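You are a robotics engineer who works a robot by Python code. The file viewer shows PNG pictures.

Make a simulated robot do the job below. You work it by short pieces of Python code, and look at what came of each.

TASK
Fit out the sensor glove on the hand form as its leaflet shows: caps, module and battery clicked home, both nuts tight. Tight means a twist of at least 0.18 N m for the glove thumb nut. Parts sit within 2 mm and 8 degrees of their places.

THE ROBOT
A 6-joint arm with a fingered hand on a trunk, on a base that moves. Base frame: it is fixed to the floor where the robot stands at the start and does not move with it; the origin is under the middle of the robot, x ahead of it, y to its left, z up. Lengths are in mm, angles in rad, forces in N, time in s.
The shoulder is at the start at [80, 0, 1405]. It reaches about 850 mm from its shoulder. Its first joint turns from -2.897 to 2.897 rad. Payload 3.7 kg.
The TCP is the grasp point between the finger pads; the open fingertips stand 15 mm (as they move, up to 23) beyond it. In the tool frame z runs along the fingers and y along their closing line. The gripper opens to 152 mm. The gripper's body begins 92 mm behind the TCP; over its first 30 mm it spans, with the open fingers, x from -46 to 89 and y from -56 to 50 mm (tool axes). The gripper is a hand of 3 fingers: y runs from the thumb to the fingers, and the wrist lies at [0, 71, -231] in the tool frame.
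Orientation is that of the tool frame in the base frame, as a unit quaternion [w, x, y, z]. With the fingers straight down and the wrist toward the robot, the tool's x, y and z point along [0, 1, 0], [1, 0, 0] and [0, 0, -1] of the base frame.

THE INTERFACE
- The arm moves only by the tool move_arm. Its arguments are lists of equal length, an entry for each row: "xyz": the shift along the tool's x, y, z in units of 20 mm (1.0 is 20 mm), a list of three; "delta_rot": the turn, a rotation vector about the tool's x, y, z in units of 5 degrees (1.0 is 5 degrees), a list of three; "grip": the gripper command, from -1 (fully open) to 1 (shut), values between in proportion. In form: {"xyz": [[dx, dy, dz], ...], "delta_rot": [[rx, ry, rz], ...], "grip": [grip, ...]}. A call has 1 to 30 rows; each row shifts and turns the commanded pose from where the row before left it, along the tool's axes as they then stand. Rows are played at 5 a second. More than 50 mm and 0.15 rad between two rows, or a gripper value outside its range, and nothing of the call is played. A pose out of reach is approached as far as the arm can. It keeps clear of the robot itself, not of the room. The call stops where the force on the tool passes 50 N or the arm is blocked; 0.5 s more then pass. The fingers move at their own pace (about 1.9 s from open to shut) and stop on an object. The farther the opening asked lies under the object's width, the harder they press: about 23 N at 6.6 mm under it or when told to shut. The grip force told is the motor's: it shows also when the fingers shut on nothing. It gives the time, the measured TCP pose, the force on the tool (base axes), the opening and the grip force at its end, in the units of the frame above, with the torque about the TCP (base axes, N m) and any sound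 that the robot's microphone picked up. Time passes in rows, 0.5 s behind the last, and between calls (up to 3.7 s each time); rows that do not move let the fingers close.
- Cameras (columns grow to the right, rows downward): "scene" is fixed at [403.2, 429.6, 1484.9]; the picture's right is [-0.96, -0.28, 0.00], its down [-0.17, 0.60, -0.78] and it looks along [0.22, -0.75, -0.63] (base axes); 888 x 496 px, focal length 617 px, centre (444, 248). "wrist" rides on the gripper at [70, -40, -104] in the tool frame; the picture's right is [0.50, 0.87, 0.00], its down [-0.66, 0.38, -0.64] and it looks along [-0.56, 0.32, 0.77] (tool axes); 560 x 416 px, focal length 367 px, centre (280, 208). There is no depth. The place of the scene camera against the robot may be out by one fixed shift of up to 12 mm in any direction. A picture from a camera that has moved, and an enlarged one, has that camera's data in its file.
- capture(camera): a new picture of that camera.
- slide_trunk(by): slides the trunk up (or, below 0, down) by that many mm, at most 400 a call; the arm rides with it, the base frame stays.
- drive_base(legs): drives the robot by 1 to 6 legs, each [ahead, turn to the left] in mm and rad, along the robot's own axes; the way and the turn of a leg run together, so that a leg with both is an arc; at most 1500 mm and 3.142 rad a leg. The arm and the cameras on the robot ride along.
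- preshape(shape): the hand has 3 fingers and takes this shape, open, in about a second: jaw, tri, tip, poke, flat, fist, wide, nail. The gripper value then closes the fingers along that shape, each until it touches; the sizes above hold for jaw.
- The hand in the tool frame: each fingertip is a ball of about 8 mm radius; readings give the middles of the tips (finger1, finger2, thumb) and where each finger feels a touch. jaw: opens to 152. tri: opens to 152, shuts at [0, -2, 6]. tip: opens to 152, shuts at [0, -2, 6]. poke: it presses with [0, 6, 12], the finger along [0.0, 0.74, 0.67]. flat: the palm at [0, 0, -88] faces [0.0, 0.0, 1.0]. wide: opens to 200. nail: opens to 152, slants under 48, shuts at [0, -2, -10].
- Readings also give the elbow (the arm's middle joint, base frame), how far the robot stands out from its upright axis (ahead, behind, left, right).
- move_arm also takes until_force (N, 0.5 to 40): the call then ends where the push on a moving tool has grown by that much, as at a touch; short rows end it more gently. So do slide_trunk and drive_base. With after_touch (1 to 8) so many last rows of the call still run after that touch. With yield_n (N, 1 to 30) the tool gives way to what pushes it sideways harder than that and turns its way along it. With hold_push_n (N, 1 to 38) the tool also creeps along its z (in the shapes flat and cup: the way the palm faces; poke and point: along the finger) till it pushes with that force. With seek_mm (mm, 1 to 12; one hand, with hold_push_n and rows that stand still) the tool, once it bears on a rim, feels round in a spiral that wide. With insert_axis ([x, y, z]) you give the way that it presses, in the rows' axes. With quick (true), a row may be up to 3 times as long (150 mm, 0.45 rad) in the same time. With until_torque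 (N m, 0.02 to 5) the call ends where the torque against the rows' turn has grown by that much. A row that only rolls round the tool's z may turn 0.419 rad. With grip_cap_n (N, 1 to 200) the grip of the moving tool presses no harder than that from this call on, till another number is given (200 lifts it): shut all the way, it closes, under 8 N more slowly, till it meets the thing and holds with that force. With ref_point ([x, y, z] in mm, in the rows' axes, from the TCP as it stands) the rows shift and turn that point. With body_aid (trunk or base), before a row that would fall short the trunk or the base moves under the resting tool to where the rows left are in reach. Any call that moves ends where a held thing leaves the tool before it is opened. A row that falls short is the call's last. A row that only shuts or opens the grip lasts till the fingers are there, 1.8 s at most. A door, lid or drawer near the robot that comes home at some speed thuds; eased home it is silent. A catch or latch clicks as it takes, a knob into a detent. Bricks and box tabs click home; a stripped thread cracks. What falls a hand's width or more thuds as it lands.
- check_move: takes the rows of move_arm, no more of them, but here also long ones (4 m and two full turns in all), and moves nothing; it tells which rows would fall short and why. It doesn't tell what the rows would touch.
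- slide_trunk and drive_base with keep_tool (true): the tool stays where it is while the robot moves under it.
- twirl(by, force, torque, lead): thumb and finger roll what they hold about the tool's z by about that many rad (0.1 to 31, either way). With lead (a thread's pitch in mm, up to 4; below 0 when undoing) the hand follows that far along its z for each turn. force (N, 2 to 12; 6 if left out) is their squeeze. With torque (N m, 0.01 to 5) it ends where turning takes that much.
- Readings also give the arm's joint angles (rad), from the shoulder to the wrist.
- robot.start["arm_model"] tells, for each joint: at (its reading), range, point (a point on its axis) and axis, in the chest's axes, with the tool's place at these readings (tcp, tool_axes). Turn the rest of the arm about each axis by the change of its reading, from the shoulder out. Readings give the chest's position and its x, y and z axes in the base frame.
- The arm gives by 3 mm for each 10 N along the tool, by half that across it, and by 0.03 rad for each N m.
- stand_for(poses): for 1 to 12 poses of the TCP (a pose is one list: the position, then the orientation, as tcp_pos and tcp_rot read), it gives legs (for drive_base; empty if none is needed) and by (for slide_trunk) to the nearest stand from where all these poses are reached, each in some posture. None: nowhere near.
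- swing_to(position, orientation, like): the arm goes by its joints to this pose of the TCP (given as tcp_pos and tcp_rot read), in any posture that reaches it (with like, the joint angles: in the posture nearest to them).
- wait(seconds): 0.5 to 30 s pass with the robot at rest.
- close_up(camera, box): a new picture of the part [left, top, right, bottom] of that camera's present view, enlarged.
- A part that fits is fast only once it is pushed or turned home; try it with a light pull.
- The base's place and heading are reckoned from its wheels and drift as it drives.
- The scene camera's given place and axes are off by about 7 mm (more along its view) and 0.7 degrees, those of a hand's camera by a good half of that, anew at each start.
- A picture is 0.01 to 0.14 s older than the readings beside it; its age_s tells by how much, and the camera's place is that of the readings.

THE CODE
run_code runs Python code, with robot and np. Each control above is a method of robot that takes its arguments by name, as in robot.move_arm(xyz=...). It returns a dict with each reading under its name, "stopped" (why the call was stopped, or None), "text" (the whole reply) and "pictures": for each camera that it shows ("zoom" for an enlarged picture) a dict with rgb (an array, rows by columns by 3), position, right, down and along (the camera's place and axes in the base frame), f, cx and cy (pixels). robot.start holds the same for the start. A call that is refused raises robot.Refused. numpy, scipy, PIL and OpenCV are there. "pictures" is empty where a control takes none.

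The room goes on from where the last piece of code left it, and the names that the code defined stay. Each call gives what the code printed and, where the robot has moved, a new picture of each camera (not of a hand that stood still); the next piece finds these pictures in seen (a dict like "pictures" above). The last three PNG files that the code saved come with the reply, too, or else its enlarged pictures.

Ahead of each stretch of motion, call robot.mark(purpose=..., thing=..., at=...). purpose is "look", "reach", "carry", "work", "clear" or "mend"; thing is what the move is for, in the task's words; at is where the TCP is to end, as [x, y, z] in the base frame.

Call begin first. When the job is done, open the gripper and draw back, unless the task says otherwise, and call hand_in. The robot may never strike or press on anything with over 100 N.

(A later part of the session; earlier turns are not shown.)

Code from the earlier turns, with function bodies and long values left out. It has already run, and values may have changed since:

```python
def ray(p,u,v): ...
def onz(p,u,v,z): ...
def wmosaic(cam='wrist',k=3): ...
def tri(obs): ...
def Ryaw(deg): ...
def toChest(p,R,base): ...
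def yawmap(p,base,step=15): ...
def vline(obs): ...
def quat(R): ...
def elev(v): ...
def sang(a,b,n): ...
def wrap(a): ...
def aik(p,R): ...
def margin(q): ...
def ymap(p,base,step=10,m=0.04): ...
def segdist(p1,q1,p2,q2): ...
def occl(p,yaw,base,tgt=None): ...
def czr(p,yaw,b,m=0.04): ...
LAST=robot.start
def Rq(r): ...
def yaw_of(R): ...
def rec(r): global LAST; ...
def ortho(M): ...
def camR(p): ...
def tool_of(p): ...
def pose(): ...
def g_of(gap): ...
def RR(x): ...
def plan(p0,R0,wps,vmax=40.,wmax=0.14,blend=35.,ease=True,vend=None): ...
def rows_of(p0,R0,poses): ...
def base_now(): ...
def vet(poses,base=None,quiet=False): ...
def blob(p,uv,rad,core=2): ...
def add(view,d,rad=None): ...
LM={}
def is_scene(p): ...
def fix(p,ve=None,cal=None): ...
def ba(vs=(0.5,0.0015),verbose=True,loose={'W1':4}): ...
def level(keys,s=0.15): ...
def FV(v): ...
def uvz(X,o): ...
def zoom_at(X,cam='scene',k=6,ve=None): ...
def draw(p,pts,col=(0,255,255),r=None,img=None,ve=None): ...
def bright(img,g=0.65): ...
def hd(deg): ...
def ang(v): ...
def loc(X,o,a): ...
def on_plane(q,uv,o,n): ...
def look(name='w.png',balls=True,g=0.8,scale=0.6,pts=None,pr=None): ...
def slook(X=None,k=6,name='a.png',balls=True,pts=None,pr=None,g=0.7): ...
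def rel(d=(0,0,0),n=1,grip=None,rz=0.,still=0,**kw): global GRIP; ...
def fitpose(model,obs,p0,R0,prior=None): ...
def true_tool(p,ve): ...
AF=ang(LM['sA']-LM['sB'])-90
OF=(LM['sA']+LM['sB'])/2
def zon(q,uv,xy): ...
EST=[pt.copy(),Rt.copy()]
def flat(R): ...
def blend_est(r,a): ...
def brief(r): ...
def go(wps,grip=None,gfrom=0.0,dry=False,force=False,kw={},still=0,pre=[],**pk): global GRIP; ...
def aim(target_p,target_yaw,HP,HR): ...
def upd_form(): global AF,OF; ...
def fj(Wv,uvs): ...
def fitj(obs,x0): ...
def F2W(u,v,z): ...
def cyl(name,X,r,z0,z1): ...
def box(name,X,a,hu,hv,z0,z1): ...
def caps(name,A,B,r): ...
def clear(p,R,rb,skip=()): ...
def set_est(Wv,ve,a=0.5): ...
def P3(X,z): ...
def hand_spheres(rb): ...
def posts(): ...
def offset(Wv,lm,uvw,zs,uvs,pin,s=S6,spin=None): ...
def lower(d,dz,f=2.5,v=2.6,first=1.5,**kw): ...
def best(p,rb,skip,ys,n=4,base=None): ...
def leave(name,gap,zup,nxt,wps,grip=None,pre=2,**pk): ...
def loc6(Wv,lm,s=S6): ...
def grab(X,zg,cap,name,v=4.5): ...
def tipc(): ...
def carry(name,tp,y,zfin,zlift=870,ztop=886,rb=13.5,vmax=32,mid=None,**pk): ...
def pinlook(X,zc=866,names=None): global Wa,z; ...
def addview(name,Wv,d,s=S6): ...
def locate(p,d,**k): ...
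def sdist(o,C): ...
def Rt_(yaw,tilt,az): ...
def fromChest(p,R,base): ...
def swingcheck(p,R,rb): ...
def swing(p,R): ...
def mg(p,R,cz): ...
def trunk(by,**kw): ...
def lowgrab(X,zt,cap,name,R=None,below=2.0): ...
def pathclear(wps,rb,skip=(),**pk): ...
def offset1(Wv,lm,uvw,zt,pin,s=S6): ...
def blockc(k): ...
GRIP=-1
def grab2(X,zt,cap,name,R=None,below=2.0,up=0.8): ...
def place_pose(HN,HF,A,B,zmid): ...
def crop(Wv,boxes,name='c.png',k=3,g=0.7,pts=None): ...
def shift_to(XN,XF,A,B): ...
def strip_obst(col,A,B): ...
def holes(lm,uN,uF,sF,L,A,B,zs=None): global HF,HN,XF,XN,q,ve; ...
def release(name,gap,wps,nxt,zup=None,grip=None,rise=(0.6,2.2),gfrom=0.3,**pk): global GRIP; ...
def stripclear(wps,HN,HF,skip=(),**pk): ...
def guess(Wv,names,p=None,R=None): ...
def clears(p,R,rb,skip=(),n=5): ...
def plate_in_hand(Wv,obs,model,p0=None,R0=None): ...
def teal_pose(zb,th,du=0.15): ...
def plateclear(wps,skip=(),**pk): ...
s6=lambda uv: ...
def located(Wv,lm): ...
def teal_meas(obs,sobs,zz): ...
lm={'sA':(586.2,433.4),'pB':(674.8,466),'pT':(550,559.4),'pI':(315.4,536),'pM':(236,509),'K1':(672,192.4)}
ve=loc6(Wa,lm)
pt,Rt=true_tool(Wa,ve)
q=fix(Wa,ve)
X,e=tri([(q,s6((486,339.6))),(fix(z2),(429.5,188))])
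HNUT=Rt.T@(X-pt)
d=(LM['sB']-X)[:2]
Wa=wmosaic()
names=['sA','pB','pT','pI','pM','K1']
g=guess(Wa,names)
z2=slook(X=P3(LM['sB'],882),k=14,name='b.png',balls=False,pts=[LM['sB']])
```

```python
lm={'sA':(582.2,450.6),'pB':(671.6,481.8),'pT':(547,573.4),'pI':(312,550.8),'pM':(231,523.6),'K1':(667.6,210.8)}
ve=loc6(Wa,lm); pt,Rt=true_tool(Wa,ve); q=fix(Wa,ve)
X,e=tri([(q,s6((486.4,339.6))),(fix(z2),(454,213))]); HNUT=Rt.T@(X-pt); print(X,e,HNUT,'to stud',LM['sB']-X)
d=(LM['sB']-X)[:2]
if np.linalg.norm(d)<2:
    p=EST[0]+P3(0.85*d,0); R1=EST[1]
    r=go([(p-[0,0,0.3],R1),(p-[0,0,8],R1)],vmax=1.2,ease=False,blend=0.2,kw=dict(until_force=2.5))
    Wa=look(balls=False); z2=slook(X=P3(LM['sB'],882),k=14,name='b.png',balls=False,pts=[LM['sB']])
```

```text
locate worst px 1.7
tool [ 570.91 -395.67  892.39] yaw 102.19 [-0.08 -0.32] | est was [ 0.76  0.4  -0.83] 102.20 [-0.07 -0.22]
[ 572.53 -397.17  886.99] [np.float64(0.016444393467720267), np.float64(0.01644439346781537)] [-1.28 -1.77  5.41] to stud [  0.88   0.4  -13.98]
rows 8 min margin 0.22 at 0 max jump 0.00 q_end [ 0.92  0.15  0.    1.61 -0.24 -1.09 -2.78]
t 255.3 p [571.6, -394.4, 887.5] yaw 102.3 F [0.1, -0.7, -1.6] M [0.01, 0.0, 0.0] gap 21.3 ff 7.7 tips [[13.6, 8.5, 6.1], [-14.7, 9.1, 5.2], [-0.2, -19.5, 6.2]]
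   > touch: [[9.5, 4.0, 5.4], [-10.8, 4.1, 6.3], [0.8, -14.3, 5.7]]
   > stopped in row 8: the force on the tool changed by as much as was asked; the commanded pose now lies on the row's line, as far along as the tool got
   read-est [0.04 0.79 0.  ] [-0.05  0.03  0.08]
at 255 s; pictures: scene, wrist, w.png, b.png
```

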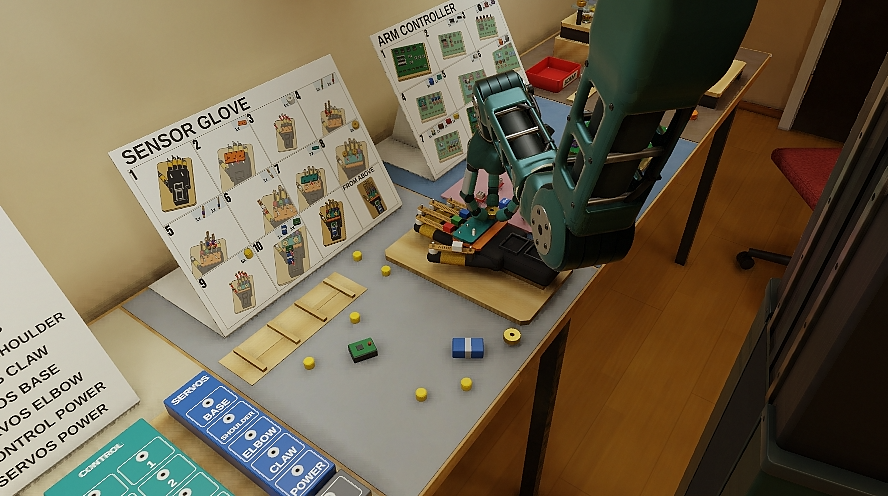

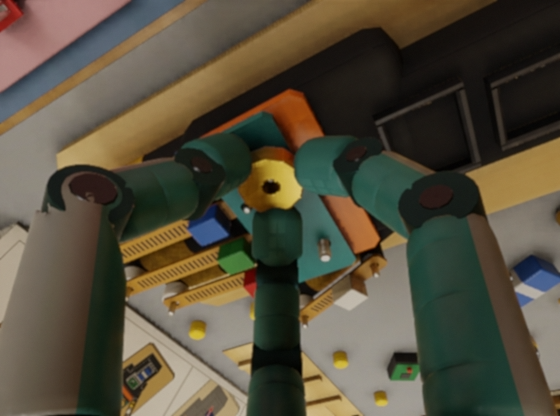

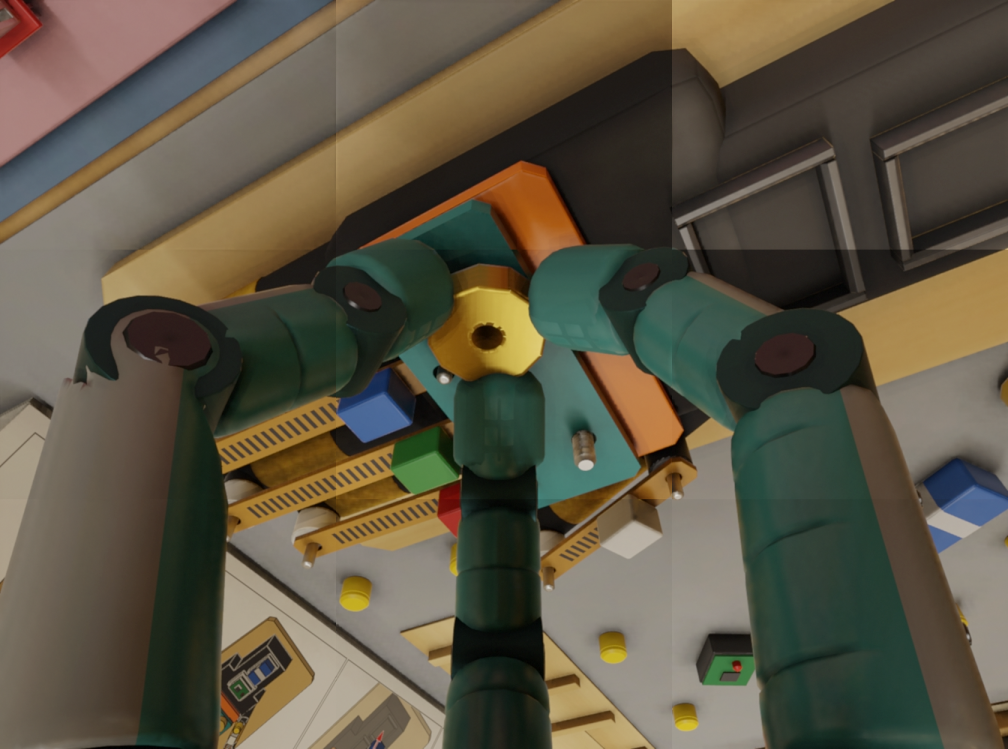

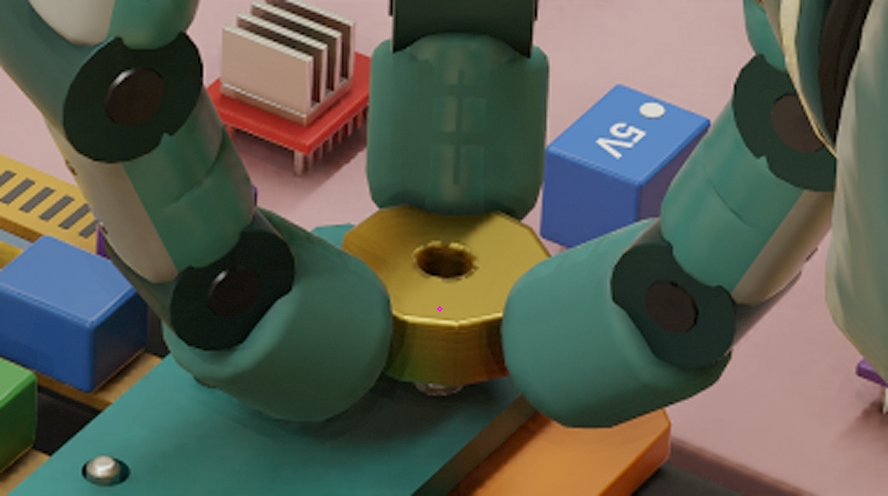

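```python
names=['sA','pB','pT','pI','K1']; g=guess(Wa,names); print(g)
crop(Wa,list(g.values())+[(488,335)])
r=rec(robot.wait(seconds=0.5))
```

```text
{'sA': (584, 463), 'pB': (677, 494), 'pT': (549, 586), 'pI': (307, 563), 'K1': (674, 219)}
t 255.8 p [571.8, -394.3, 887.3] yaw 102.3 F [-1.6, 0.3, -0.6] M [0.0, -0.02, -0.03] gap 21.1 ff 7.7 tips [[13.6, 8.5, 6.1], [-14.7, 9.1, 5.2], [-0.2, -19.5, 6.2]]
   > mean force: [-1.0, -0.12, -0.96]
   > touch: [[9.7, 4.1, 5.4], [-10.7, 4.1, 6.3], [-0.2, -14.2, 6.7]]
at 256 s; pictures: scene, wrist, c.png
```

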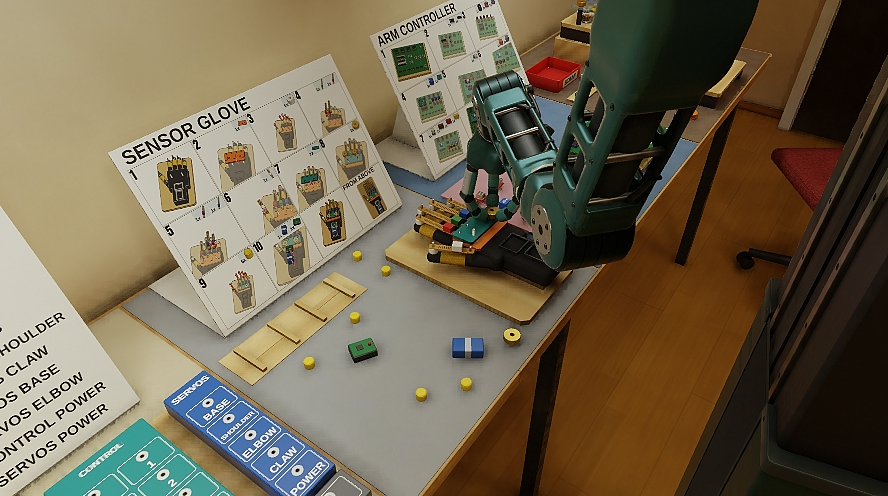

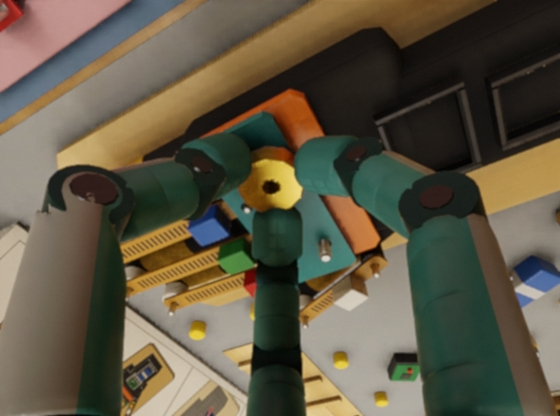

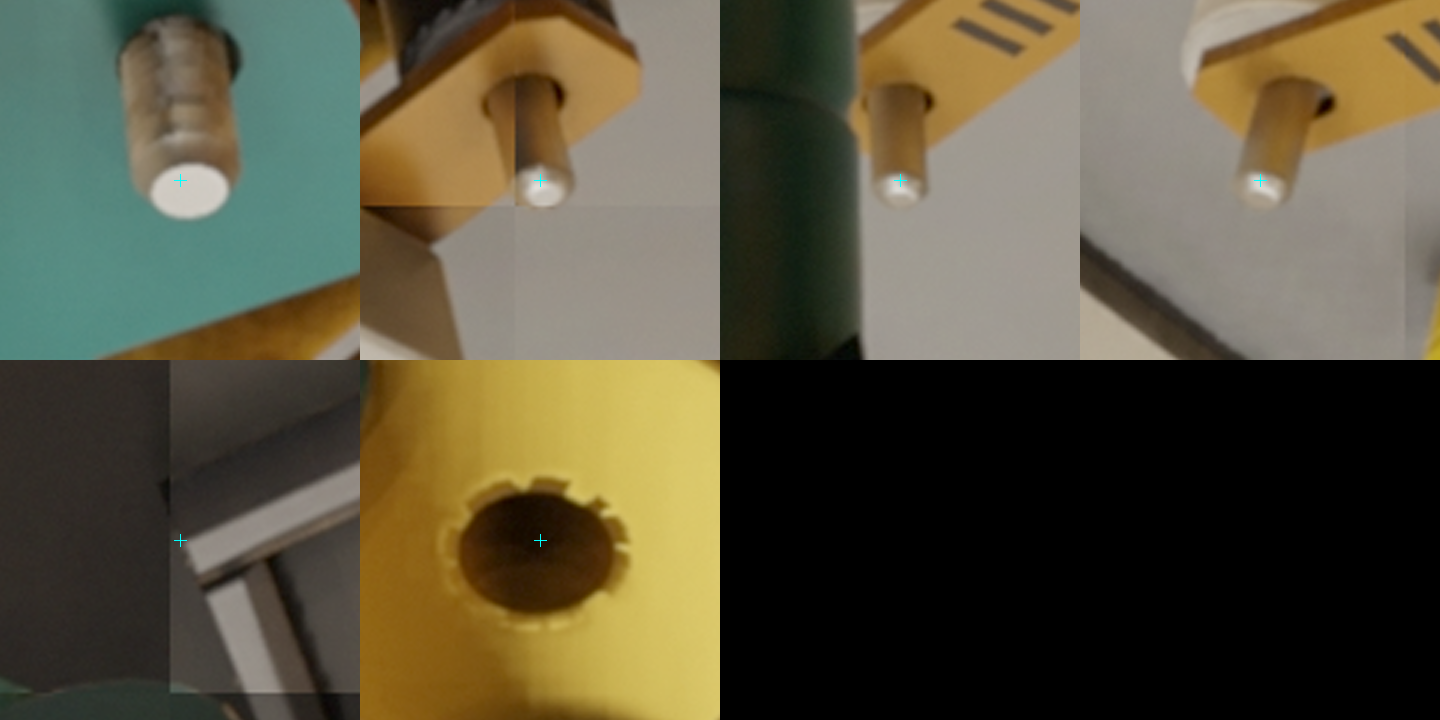

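```python
lm={'sA':(586,465.2),'pB':(677.6,496),'pT':(549,587.6),'pI':(307.4,564.8),'K1':(675.2,219.6)}
ve=loc6(Wa,lm); pt,Rt=true_tool(Wa,ve); q=fix(Wa,ve)
X,e=tri([(q,s6((487.2,337.4))),(fix(z2),(444.5,261))]); HNUT=Rt.T@(X-pt); print(X,e,HNUT,'to stud',LM['sB']-X)
print(LAST['text'])
```

```text
locate worst px 1.4
tool [ 571.95 -395.17  885.74] yaw 102.21 [-0.02 -0.24] | est was [-0.29 -0.09  0.91] 102.21 [-0.08 -0.28]
[ 573.2  -396.79  880.08] [np.float64(0.01616922898597327), np.float64(0.01616922898617888)] [-0.89 -1.82  5.67] to stud [ 0.2   0.02 -7.07]
time: 255.8
tcp_pos: [571.8, -394.3, 887.3]
tcp_rot: [-0.002, -0.107, 0.994, -0.003]
force: [-1.6, 0.3, -0.6]
mean force: [-1.0, -0.12, -0.96]
moment: [0.0, -0.02, -0.03]
finger_gap: 21.1
finger_force: 7.7
shape: tip
fingertips: [[13.6, 8.5, 6.1], [-14.7, 9.1, 5.2], [-0.2, -19.5, 6.2]]
touch: [[9.7, 4.1, 5.4], [-10.7, 4.1, 6.3], [-0.2, -14.2, 6.7]]
joint angles: [0.911, 0.145, 0.0, 1.621, -0.241, -1.101, -2.779]
elbow: [420.9, -101.3, 1098.9]
trunk travel left (down, up): [-793.0, 47.0]
robot x, y, heading: [295.2, -16.7, -0.113]
stands out: [368.0, 268.0, 304.0, 428.0]
chest position: [298.1, -17.7, 1433.4]
chest axes: [[0.9934, -0.115, 0.0003], [0.115, 0.9934, 0.0002], [-0.0004, -0.0001, 1.0]]
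at 256 s; pictures: none, as the robot has not moved
```

```python
robot.mark(purpose='work',thing='first thumb nut',at=[float(LM['sB'][0]),float(LM['sB'][1]),880.5])
R1=flat(EST[1])
r=go([(P3(LM['sB'],883.9),R1)],grip=g_of(28),pre=[g_of(28)],vmax=3,ease=False)
r=rec(robot.twirl(by=3.14,force=6,torque=0.12,lead=1.5)); print(r['text'])
Wa=look(balls=False); z2=slook(X=P3(LM['sB'],882),k=14,name='b.png',balls=False,pts=[LM['sB']])
```

```text
rows 1 min margin 0.22 at 0 max jump 0.00 q_end [ 0.92  0.16  0.    1.6  -0.24 -1.09 -2.78]
t 257.2 p [573.7, -397.3, 885.6] yaw 102.4 F [0.9, -0.6, 0.2] M [0.0, 0.04, -0.03] gap 26.3 ff 0.0 tips [[19.1, 11.0, 5.9], [-19.1, 11.0, 5.8], [-0.5, -22.0, 6.7]]
   read-est [ 0.04 -0.06  1.46] [-0.35  0.13  0.13]
t 278.9 p [571.9, -397.2, 884.7] yaw 42.5 F [0.1, 0.2, 0.0] M [0.03, 0.05, 0.01] gap 28.8 ff 0.0 tips [[19.1, 11.0, 5.9], [-19.9, 11.2, 6.1], [-0.1, -23.4, 5.3]]
   > mean force: [-0.25, -0.55, 0.21]
   > fingers rolled: 3.142
   > strokes: 4
time: 278.9
tcp_pos: [571.9, -397.2, 884.7]
tcp_rot: [-0.001, 0.403, 0.915, -0.003]
force: [0.1, 0.2, 0.0]
mean force: [-0.25, -0.55, 0.21]
moment: [0.03, 0.05, 0.01]
finger_gap: 28.8
finger_force: 0.0
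shape: tip
fingertips: [[19.1, 11.0, 5.9], [-19.9, 11.2, 6.1], [-0.1, -23.4, 5.3]]
joint angles: [0.798, 0.326, 0.0, 1.356, -0.7, -1.602, -1.705]
elbow: [466.6, -141.1, 1123.0]
trunk travel left (down, up): [-793.0, 47.0]
robot x, y, heading: [295.2, -16.7, -0.113]
stands out: [425.0, 268.0, 304.0, 403.0]
chest position: [298.6, -17.7, 1433.4]
chest axes: [[0.9934, -0.1149, 0.0], [0.1149, 0.9934, 0.0001], [0.0, -0.0001, 1.0]]
fingers rolled: 3.142
strokes: 4
at 279 s; pictures: scene, wrist, w.png, b.png
```

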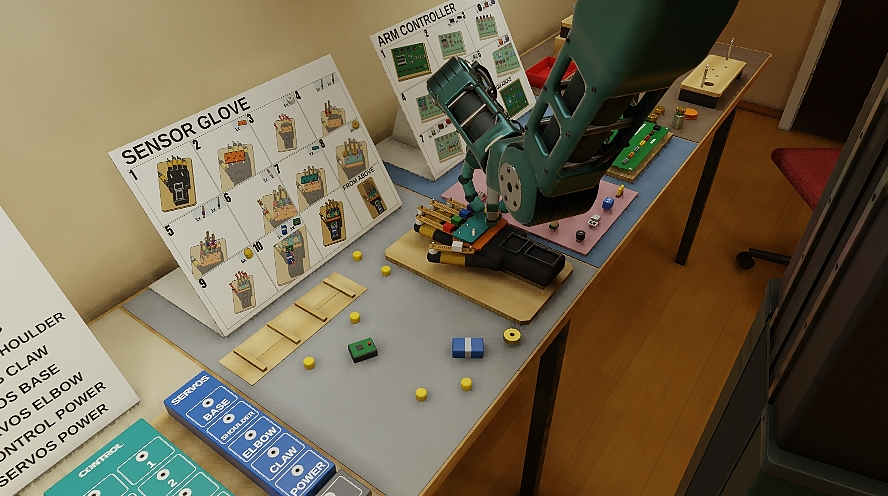

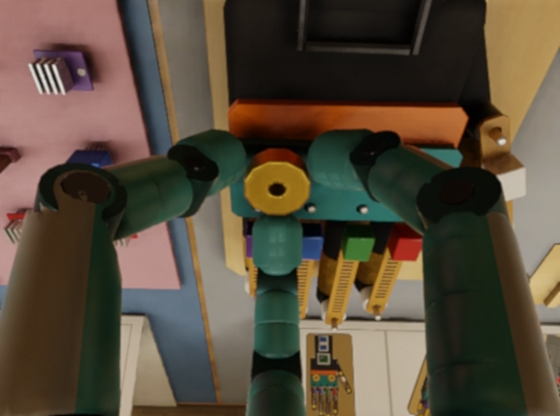

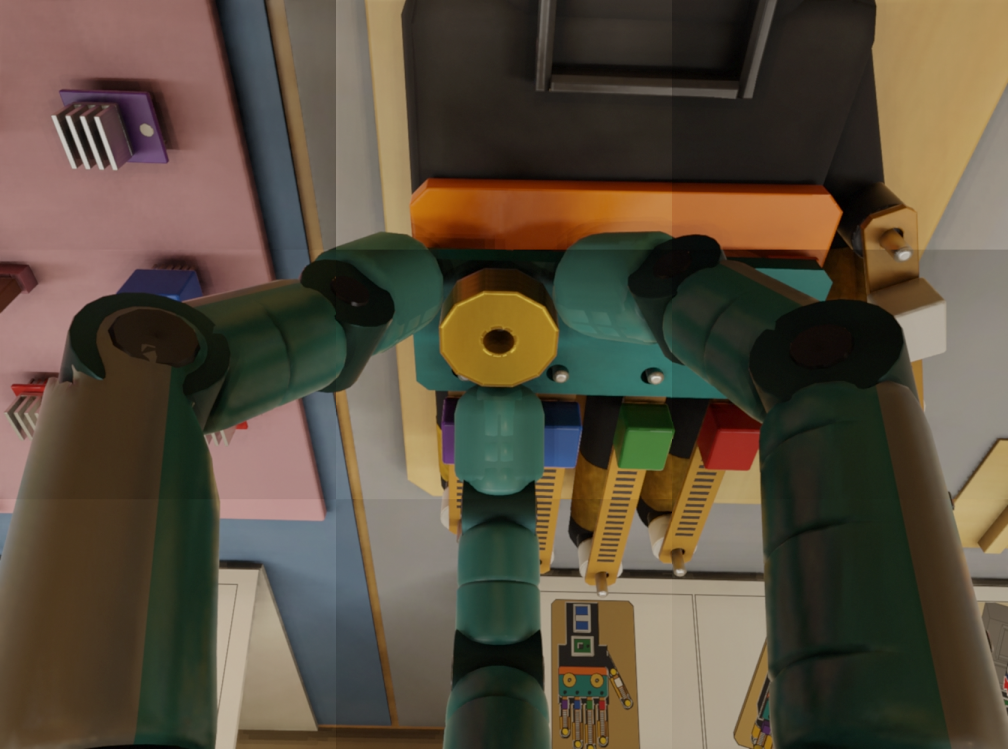

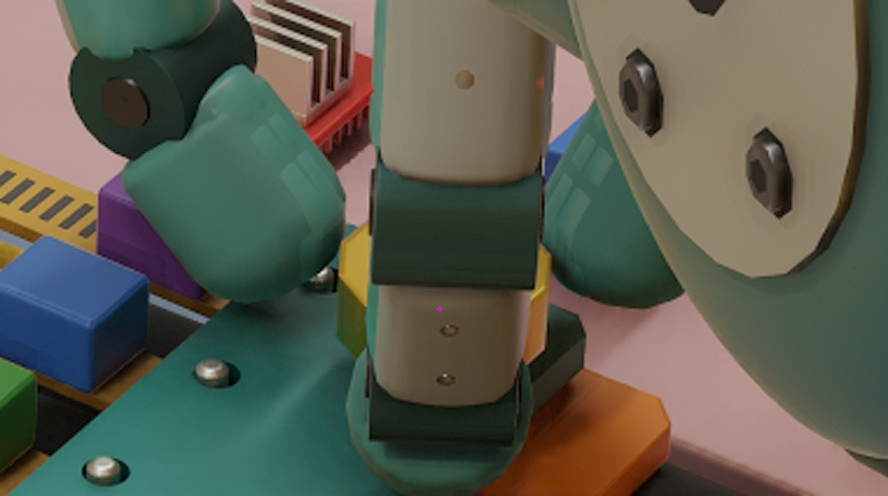

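```python
EST[0],EST[1]=pose(); EST[1]=Ryaw(42.5)
lm={'K1':(536,92),'K2':(752,98),'pB':(904,255),'q3':(562,377),'q2':(656,379),'pM':(602,591),'pI':(679,572)}
crop(Wa,list(lm.values())+[(498,341)])
def axis_z(q,uv,A):
    d=ray(q,*uv); c=q['position']; t=((A[:2]-c[:2])@d[:2])/(d[:2]@d[:2]); X=c+t*d; return X[2],np.linalg.norm((X-A)[:2])
ve=loc6(Wa,lm); q=fix(Wa,ve); print(axis_z(q,s6((498,341)),LM['sB']))
```

```text
locate worst px 2.8
tool [ 572.83 -397.14  884.21] yaw 42.37 [ 0.15 -0.26] | est was [-0.7  -0.4  -0.95] 42.50 [0. 0.]
(np.float64(879.054163986628), np.float64(0.24733130293762912))
at 279 s; pictures: c.png
```

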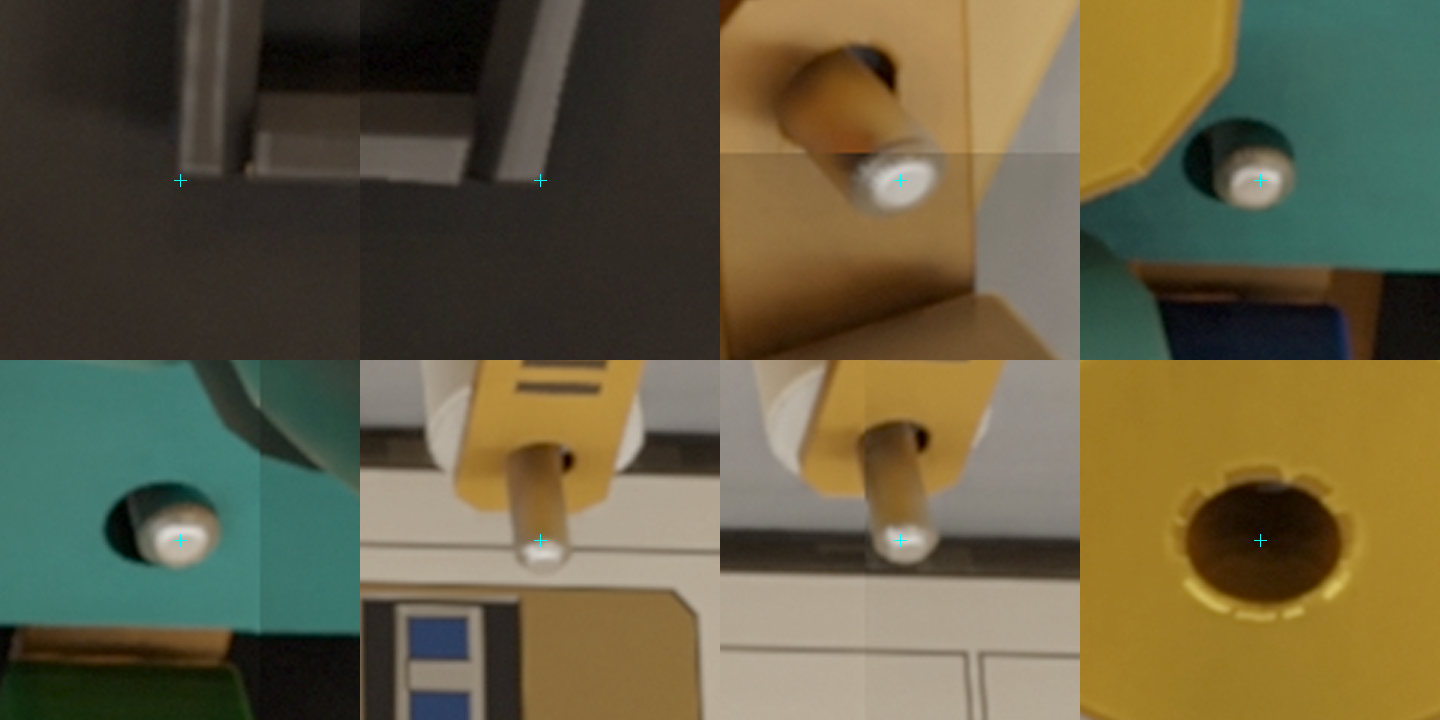

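```python
for s in ('sB','sA'):
    for czz in (1433,1445,1455,1465,1474,1479):
        for zz in (884,880):
            m=[mg(P3(LM[s],zz),yy,czz) for yy in range(100,-221,-10)]
            print(s,czz,zz,min(m[1:-1]),m[::2])
print(robot.start['arm_model'])
```

```text
sB 1433 884 -0.14 [0.27, 0.68, 0.58, 0.38, 0.2, 0.05, -0.05, -0.11, -0.14, -0.12, -0.07, 0.03, 0.17, 0.34, 0.54, 0.73, 0.37]
sB 1433 880 -0.11 [0.28, 0.69, 0.59, 0.4, 0.22, 0.07, -0.04, -0.1, -0.11, -0.1, -0.05, 0.04, 0.18, 0.36, 0.55, 0.74, 0.37]
sB 1445 884 -0.07 [0.29, 0.7, 0.62, 0.42, 0.24, 0.1, -0.0, -0.05, -0.07, -0.06, -0.02, 0.07, 0.21, 0.38, 0.57, 0.77, 0.38]
sB 1445 880 -0.04 [0.29, 0.71, 0.63, 0.43, 0.26, 0.11, 0.02, -0.03, -0.04, -0.04, 0.0, 0.09, 0.22, 0.39, 0.59, 0.78, 0.39]
sB 1455 884 0.0 [0.3, 0.72, 0.65, 0.45, 0.27, 0.14, 0.04, 0.0, -0.0, 0.0, 0.03, 0.11, 0.24, 0.41, 0.6, 0.8, 0.4]
sB 1455 880 0.03 [0.3, 0.73, 0.66, 0.46, 0.29, 0.15, 0.06, 0.03, 0.03, 0.03, 0.05, 0.13, 0.25, 0.42, 0.62, 0.81, 0.4]
sB 1465 884 0.07 [0.31, 0.75, 0.68, 0.48, 0.31, 0.18, 0.1, 0.07, 0.08, 0.07, 0.09, 0.15, 0.28, 0.44, 0.64, 0.83, 0.41]
sB 1465 880 0.1 [0.32, 0.75, 0.69, 0.5, 0.32, 0.19, 0.12, 0.1, 0.12, 0.11, 0.11, 0.17, 0.29, 0.46, 0.65, 0.84, 0.42]
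sB 1474 884 -1.0 [0.32, 0.77, 0.71, 0.51, 0.34, 0.22, 0.15, 0.15, -1.0, 0.16, 0.14, 0.2, 0.31, 0.47, 0.66, 0.85, 0.43]
sB 1474 880 -1.0 [0.33, 0.77, 0.72, 0.52, 0.36, 0.23, 0.18, 0.21, -1.0, -1.0, 0.17, 0.22, 0.32, 0.49, 0.68, 0.86, 0.43]
sB 1479 884 -1.0 [0.33, 0.78, 0.72, 0.53, 0.36, 0.24, 0.18, 0.23, -1.0, -1.0, 0.18, 0.22, 0.33, 0.49, 0.68, 0.86, 0.44]
sB 1479 880 -1.0 [0.34, 0.79, 0.74, 0.54, 0.37, 0.26, 0.21, -1.0, -1.0, -1.0, 0.22, 0.24, 0.34, 0.5, 0.69, 0.87, 0.44]
sA 1433 884 -0.26 [0.4, 0.68, 0.48, 0.28, 0.09, -0.06, -0.18, -0.25, -0.26, -0.23, -0.14, -0.01, 0.16, 0.35, 0.55, 0.65, 0.24]
sA 1433 880 -0.24 [0.4, 0.69, 0.49, 0.29, 0.1, -0.05, -0.16, -0.23, -0.24, -0.21, -0.13, 0.0, 0.17, 0.36, 0.57, 0.66, 0.24]
sA 1445 884 -0.21 [0.41, 0.72, 0.51, 0.31, 0.13, -0.02, -0.13, -0.19, -0.21, -0.18, -0.1, 0.03, 0.19, 0.38, 0.59, 0.67, 0.25]
sA 1445 880 -0.19 [0.42, 0.73, 0.53, 0.32, 0.14, -0.01, -0.12, -0.18, -0.19, -0.16, -0.08, 0.04, 0.21, 0.4, 0.6, 0.68, 0.26]
sA 1455 884 -0.16 [0.43, 0.75, 0.54, 0.34, 0.16, 0.01, -0.09, -0.15, -0.16, -0.13, -0.06, 0.06, 0.22, 0.41, 0.62, 0.69, 0.26]
sA 1455 880 -0.15 [0.44, 0.76, 0.56, 0.35, 0.17, 0.03, -0.08, -0.13, -0.15, -0.12, -0.04, 0.08, 0.24, 0.43, 0.63, 0.7, 0.27]
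sA 1465 884 -0.12 [0.44, 0.78, 0.57, 0.37, 0.19, 0.05, -0.05, -0.1, -0.12, -0.09, -0.02, 0.1, 0.26, 0.44, 0.65, 0.71, 0.27]
sA 1465 880 -0.1 [0.45, 0.79, 0.59, 0.38, 0.21, 0.06, -0.03, -0.09, -0.1, -0.07, -0.0, 0.11, 0.27, 0.46, 0.66, 0.72, 0.28]
sA 1474 884 -0.07 [0.46, 0.81, 0.6, 0.4, 0.22, 0.08, -0.01, -0.06, -0.07, -0.05, 0.02, 0.13, 0.28, 0.47, 0.68, 0.73, 0.28]
sA 1474 880 -0.05 [0.47, 0.82, 0.61, 0.41, 0.24, 0.1, 0.01, -0.04, -0.05, -0.03, 0.04, 0.14, 0.3, 0.48, 0.69, 0.74, 0.29]
sA 1479 884 -0.04 [0.47, 0.83, 0.62, 0.41, 0.24, 0.1, 0.01, -0.03, -0.04, -0.02, 0.04, 0.15, 0.3, 0.49, 0.69, 0.74, 0.29]
sA 1479 880 -0.02 [0.47, 0.84, 0.63, 0.43, 0.25, 0.12, 0.03, -0.01, -0.02, -0.0, 0.06, 0.16, 0.31, 0.5, 0.71, 0.75, 0.3]
{'at': [0.92555, 0.75643, 0.0, 0.84282, -0.59743, -1.99125, -1.065], 'range': [[-2.86234, 2.86234], [-1.15192, 2.16421], [0.0, 0.0], [0.03491, 2.56563], [-2.86234, 2.86234], [-2.00713, 0.95993], [-3.00197, 3.00197]], 'point': [[80.0, 0.2, 98.3], [80.0, 0.2, 0.1], [122.2, -55.9, -74.4], [236.2, -207.3, -224.1], [287.1, -275.0, -256.7], [394.1, -417.1, -251.6], [349.1, -417.1, -305.3]], 'axis': [[0.0, -0.0001, -1.0], [-0.7989, -0.6014, 0.0001], [0.0, 0.0, 0.0], [-0.7989, -0.6014, 0.0001], [0.6012, -0.7986, 0.0286], [-0.6702, -0.4843, 0.5624], [-0.6428, -0.0001, -0.7661]], 'slides': [False, False, False, False, False, False, False], 'tcp': [323.4, -417.2, -482.2], 'tool_axes': [[0.0001, 1.0, -0.0002], [1.0, -0.0001, 0.0], [0.0, -0.0002, -1.0]]}
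at 279 s; pictures: none, as the robot has not moved
```

```python
def split(total,big=22.,small=8.):
    """turn rows in degrees: a small first row, then equal ones"""
    s=np.sign(total); T=abs(total)
    if T<=small: return [total]
    n=int(np.ceil((T-small)/big)); return [s*small]+[s*(T-small)/n]*n
def back(y0,zt,X,cap,gap=28,opening=True):
    """open, turn back to yaw y0 (centred on X, at height zt), shut"""
    global GRIP
    y=yaw_of(EST[1]); rows=split(((y0-y+180)%360-180) if abs(y0-y)>200 else y0-y)
    d=EST[1].T@(P3(X,zt)-EST[0]); go_=g_of(gap)
    xyz=([[0,0,0]] if opening else [])+[(d/20).tolist()]+[[0,0,0]]*len(rows)
    rot=([[0,0,0]] if opening else [])+[[0,0,-a/5] for a in rows]+[[0,0,0]]
    g=[go_]*(len(xyz)-1)+[1]
    r=rec(robot.move_arm(xyz=xyz,delta_rot=rot,grip=g,grip_cap_n=cap)); GRIP=1
    EST[0],EST[1]=P3(X,zt),Ryaw(y0); return r
def fwd(y1,dz,tq=0.1,big=17.,**kw):
    y=yaw_of(EST[1]); T=(y-y1)%360; rows=split(T-8,big=big)+[8.]
    xyz=[[0,0,dz/40]]+[[0,0,0]]*(len(rows)-2)+[[0,0,dz/40]]
    r=rec(robot.move_arm(xyz=xyz,delta_rot=[[0,0,a/5] for a in rows],grip=[1]*len(rows),until_torque=tq,**kw))
    yr=yaw_of(Rq(r)); EST[1]=Ryaw(yr if r['stopped'] else y1); EST[0]=EST[0]-[0,0,dz if not r['stopped'] else dz/2]
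    return r
GRIP=g_of(28); EST[1]=Ryaw(42.4); zt=883.9; turned=0
for i in range(3):
    r=back(102,zt,LM['sB'],6,opening=i>0)
    if r['stopped'] or r['finger_gap']<15: break
    r=fwd(14,0.4); turned+=102-yaw_of(EST[1]); zt-=0.4
    if r['stopped']: break
print(turned)
Wa=look(balls=False); z2=slook(X=P3(LM['sB'],882),k=14,name='b.png',balls=False,pts=[LM['sB']])
```

```text
t 281.0 p [573.5, -397.6, 883.9] yaw 101.7 F [0.9, 0.5, -0.1] M [0.0, 0.0, -0.01] gap 21.3 ff 6.0 tips [[16.1, 8.8, 6.1], [-15.5, 9.1, 5.9], [-0.2, -17.7, 5.8]]
   > touch: [[11.3, 4.7, 6.1], [-11.0, 6.2, 5.8], [1.2, -11.8, 5.7]]
t 283.0 p [573.3, -397.8, 883.3] yaw 13.6 F [1.0, -1.0, 0.2] M [-0.02, -0.04, 0.04] gap 21.8 ff 5.9 tips [[16.1, 8.8, 6.1], [-15.5, 9.1, 5.9], [-0.2, -17.7, 5.8]]
   > touch: [[10.7, 5.6, 6.3], [-10.5, 6.0, 5.6], [1.0, -12.0, 5.6]]
t 285.9 p [574.6, -397.5, 883.7] yaw 101.9 F [-0.1, 0.0, -0.3] M [-0.02, 0.02, -0.01] gap 21.7 ff 5.9 tips [[16.1, 8.8, 6.1], [-15.3, 8.8, 6.4], [-0.1, -19.2, 6.7]]
   > touch: [[10.4, 6.1, 6.1], [-10.2, 6.8, 6.0], [1.4, -12.6, 6.3]]
t 287.7 p [573.5, -398.5, 883.3] yaw 13.4 F [0.2, -3.1, -0.2] M [0.02, 0.01, 0.03] gap 21.5 ff 5.8 tips [[16.1, 8.8, 6.1], [-16.5, 9.2, 5.4], [-0.1, -19.2, 6.7]]
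   > touch: [[11.5, 6.6, 5.9], [-10.1, 7.0, 5.6], [0.9, -12.1, 6.9]]
t 290.7 p [572.7, -397.9, 884.6] yaw 101.7 F [0.8, -0.2, -0.1] M [0.01, -0.03, 0.01] gap 20.2 ff 6.0 tips [[16.9, 9.7, 5.8], [-16.5, 9.2, 5.4], [-0.1, -18.1, 5.6]]
   > touch: [[10.9, 6.0, 6.2], [-9.3, 7.6, 6.2], [2.3, -12.6, 5.8]]
t 292.5 p [572.8, -398.0, 885.0] yaw 14.1 F [-1.0, -2.1, 1.0] M [-0.05, -0.02, 0.02] gap 20.9 ff 6.0 tips [[16.4, 9.3, 5.8], [-16.5, 9.2, 5.4], [-0.1, -18.1, 5.6]]
   > touch: [[11.0, 6.0, 6.1], [-9.4, 7.6, 5.8], [2.2, -11.6, 5.7]]
264.0
at 292 s; pictures: scene, wrist, w.png, b.png
```

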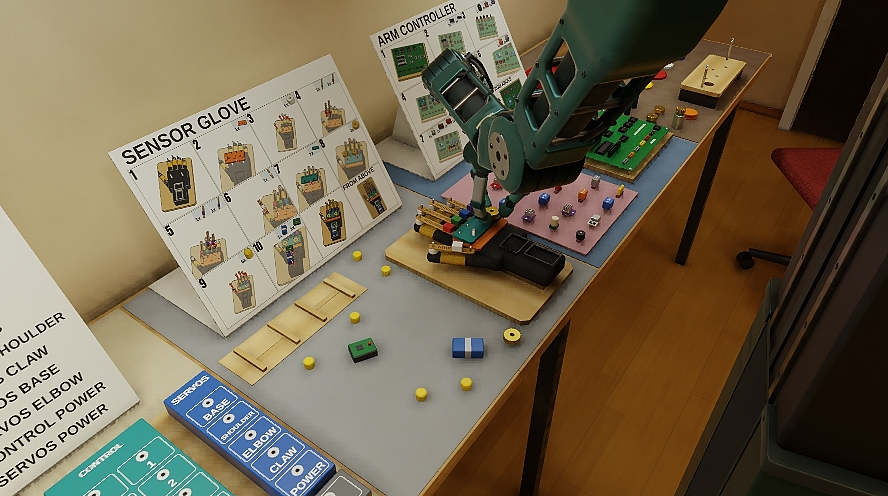

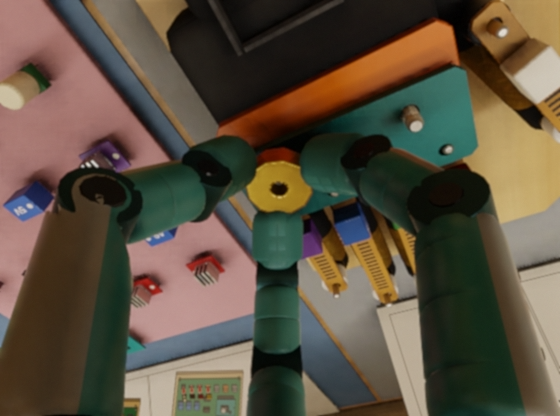

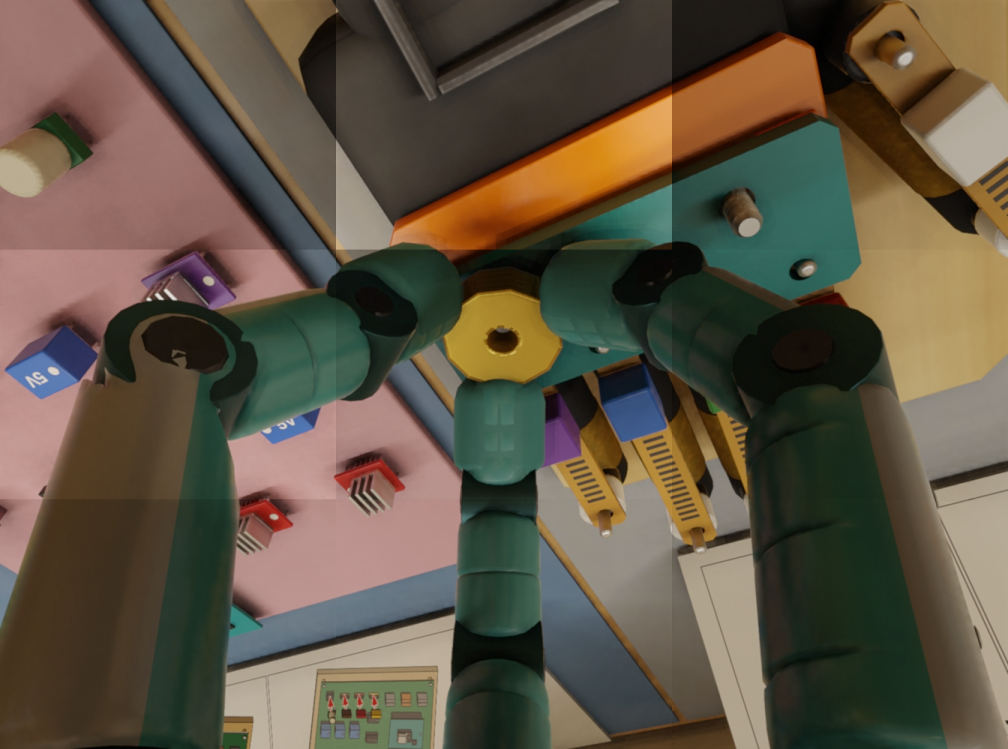

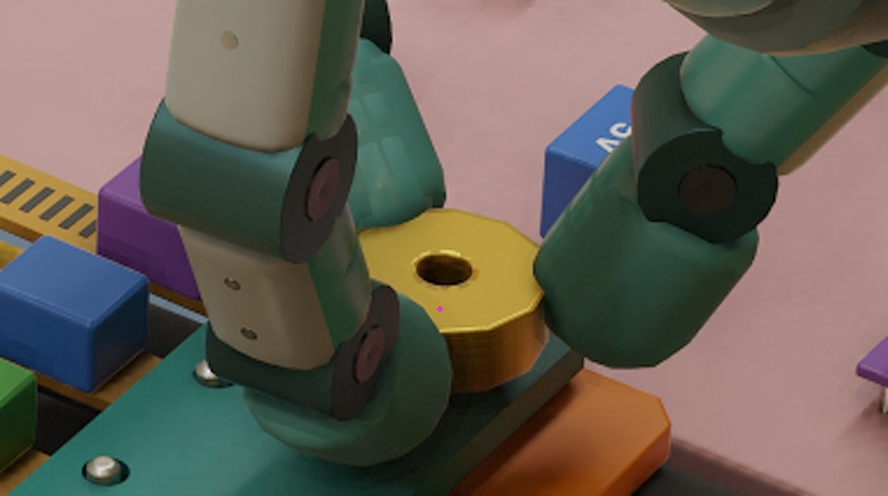

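```python
ve=loc6(Wa,{'K1':(431,99),'pB':(905,60),'sA':(750,228),'q1':(808,268),'pL':(605,532),'pR':(699,548)})
print(axis_z(fix(z2),(444,269.5),LM['sB']),axis_z(fix(Wa,ve),s6((502,340)),LM['sB']))
def spin(n,y0,y1,dz,dxy=(0,0),cap=5,gap=28,y_now=None):
    """n strokes in one call, starting shut at the end of a stroke; dz = sink for each stroke"""
    global GRIP
    xyz=[];rot=[];g=[]; y=y1 if y_now is None else y_now; go_=g_of(gap)
    for i in range(n):
        d=Ryaw(y).T@P3(np.array(dxy)*(i==0),-dz)
        b=split(y0-y,big=23.8); f=split(y0-y1,big=23.8)[::-1]
        xyz+=[[0,0,0],(d/20).tolist()]+[[0,0,0]]*(len(b)+len(f)); rot+=[[0,0,0]]+[[0,0,-a/5] for a in b]+[[0,0,0]]+[[0,0,a/5] for a in f]
        g+=[go_]*(len(b)+1)+[1]*(len(f)+1); y=y1
    r=rec(robot.move_arm(xyz=xyz,delta_rot=rot,grip=g,grip_cap_n=cap)); GRIP=1
    EST[0]=EST[0]+P3(np.array(dxy),-dz*n); EST[1]=Ryaw(y1); return r
d=(LM['sB']-EST[0])[:2]; print(d)
r=spin(2,105,4,0.28,dxy=0.6*d,y_now=14)
if not r['stopped']: r=spin(2,105,4,0.28)
Wa=look(balls=False); z2=slook(X=P3(LM['sB'],882),k=14,name='b.png',balls=False,pts=[LM['sB']])
```

```text
locate worst px 2.2
tool [ 572.15 -397.7   884.31] yaw 14.42 [-0.23 -0.67] | est was [ 1.26  0.94 -1.61] 14.00 [0. 0.]
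(np.float64(878.8325546173382), np.float64(0.19429738056873508)) (np.float64(879.0925593800129), np.float64(0.45617395774148306))
[1.26 0.94]
t 300.2 p [572.9, -396.8, 881.8] yaw 3.8 F [1.0, -5.4, -0.3] M [-0.04, -0.01, 0.02] gap 20.4 ff 5.3 tips [[16.4, 9.3, 5.8], [-16.5, 9.2, 5.4], [0.0, -19.0, 7.5]]
   > touch: [[10.0, 5.5, 5.9], [-9.9, 6.8, 5.6], [1.9, -13.0, 5.8]]
t 308.4 p [574.6, -397.7, 881.2] yaw 3.5 F [1.4, -4.7, -0.6] M [-0.03, -0.01, 0.04] gap 17.4 ff 5.5 tips [[16.4, 9.3, 5.8], [-15.6, 9.6, 7.0], [0.0, -19.0, 7.5]]
   > touch: [[10.8, 5.0, 7.0], [-11.2, 5.0, 6.8], [1.0, -12.8, 7.1]]
at 308 s; pictures: scene, wrist, w.png, b.png
```

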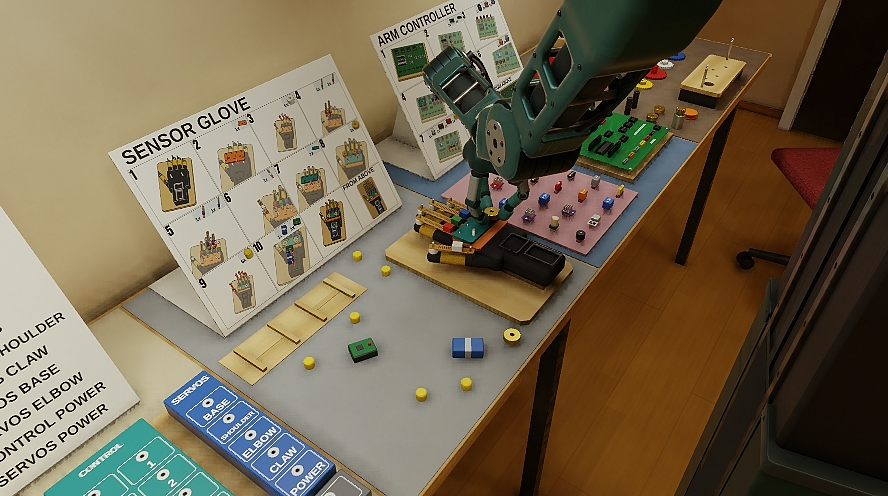

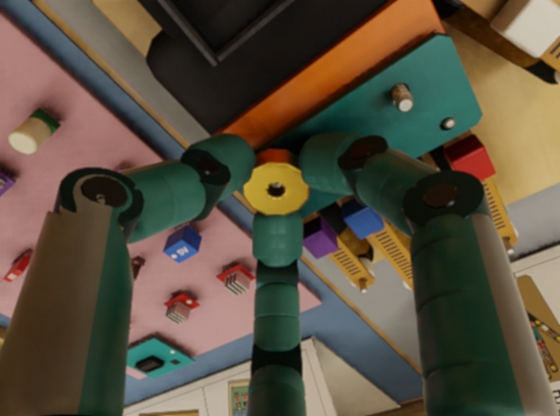

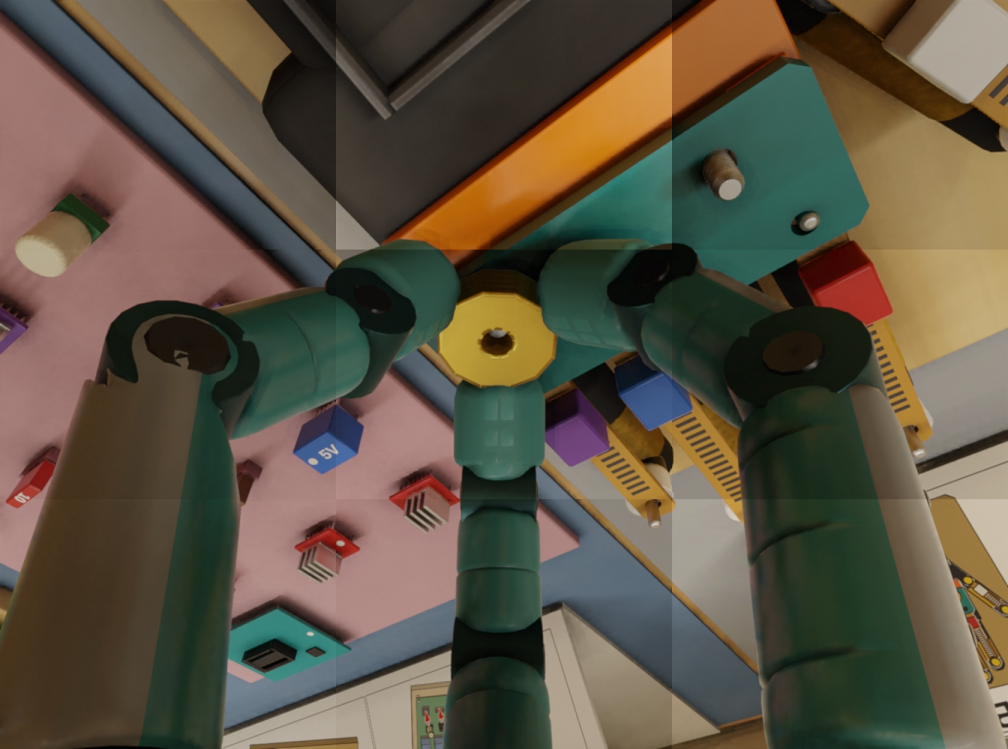

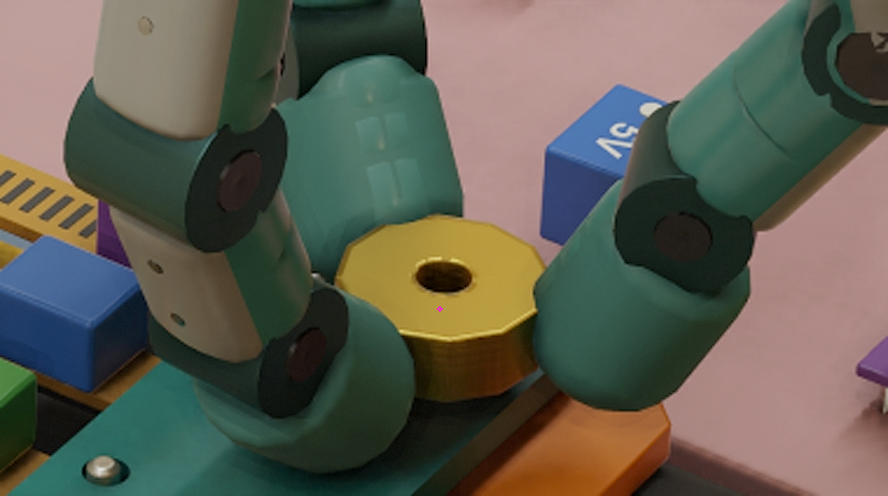

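```python
ve=loc6(Wa,{'K1':(387,119),'sA':(731,189),'q1':(811,221),'pL':(656,524),'pI':(919,453)})
print(axis_z(fix(z2),(444,276.5),LM['sB']))
for i in range(4):
    r=spin(2,105,5,0.25,dxy=(0,-0.6) if i==0 else (0,0),y_now=4 if i==0 else 5)
    if r['stopped'] or r['finger_force']<3 or np.linalg.norm(r['force'])>10 or abs(r['moment'][2])>0.1: break
Wa=look(balls=False); z2=slook(X=P3(LM['sB'],882),k=14,name='b.png',balls=False,pts=[LM['sB']])
```

```text
locate worst px 1.2
tool [ 573.24 -397.42  881.55] yaw 3.72 [-0.44 -0.42] | est was [-0.34  0.28  1.64] 4.00 [0. 0.]
(np.float64(877.808622002533), np.float64(0.24770382092810525))
t 317.0 p [573.5, -398.5, 881.9] yaw 4.4 F [-0.4, -2.9, 0.4] M [-0.01, 0.01, 0.04] gap 20.9 ff 5.2 tips [[17.7, 9.8, 3.8], [-15.0, 9.4, 6.5], [-0.5, -19.0, 6.4]]
   > touch: [[11.3, 5.2, 5.1], [-10.9, 3.0, 6.6], [-0.5, -12.3, 5.6]]
t 324.6 p [573.1, -398.7, 881.8] yaw 4.6 F [-1.5, -4.8, -0.5] M [-0.05, 0.03, 0.05] gap 20.2 ff 5.5 tips [[17.7, 9.8, 3.8], [-16.4, 8.7, 5.8], [-0.2, -17.5, 7.1]]
   > touch: [[12.8, 4.6, 4.9], [-11.2, 5.6, 6.2], [0.1, -12.7, 6.8]]
t 332.9 p [573.7, -398.7, 881.5] yaw 4.4 F [1.4, -4.0, 0.9] M [0.0, 0.02, 0.06] gap 21.0 ff 4.7 tips [[16.8, 9.2, 5.4], [-14.1, 7.9, 5.4], [-0.2, -17.5, 6.4]]
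   > touch: [[12.2, 6.0, 5.1], [-10.6, 4.9, 6.0], [-0.6, -12.9, 6.6]]
t 341.3 p [572.6, -397.2, 878.9] yaw 4.6 F [1.1, -3.0, 1.3] M [-0.03, 0.0, 0.06] gap 22.0 ff 4.8 tips [[17.5, 10.0, 5.7], [-14.9, 9.1, 5.9], [-0.5, -19.5, 5.2]]
   > touch: [[11.6, 4.1, 6.3], [-11.0, 4.6, 6.2], [-0.3, -12.5, 6.4]]
at 341 s; pictures: scene, wrist, w.png, b.png
```

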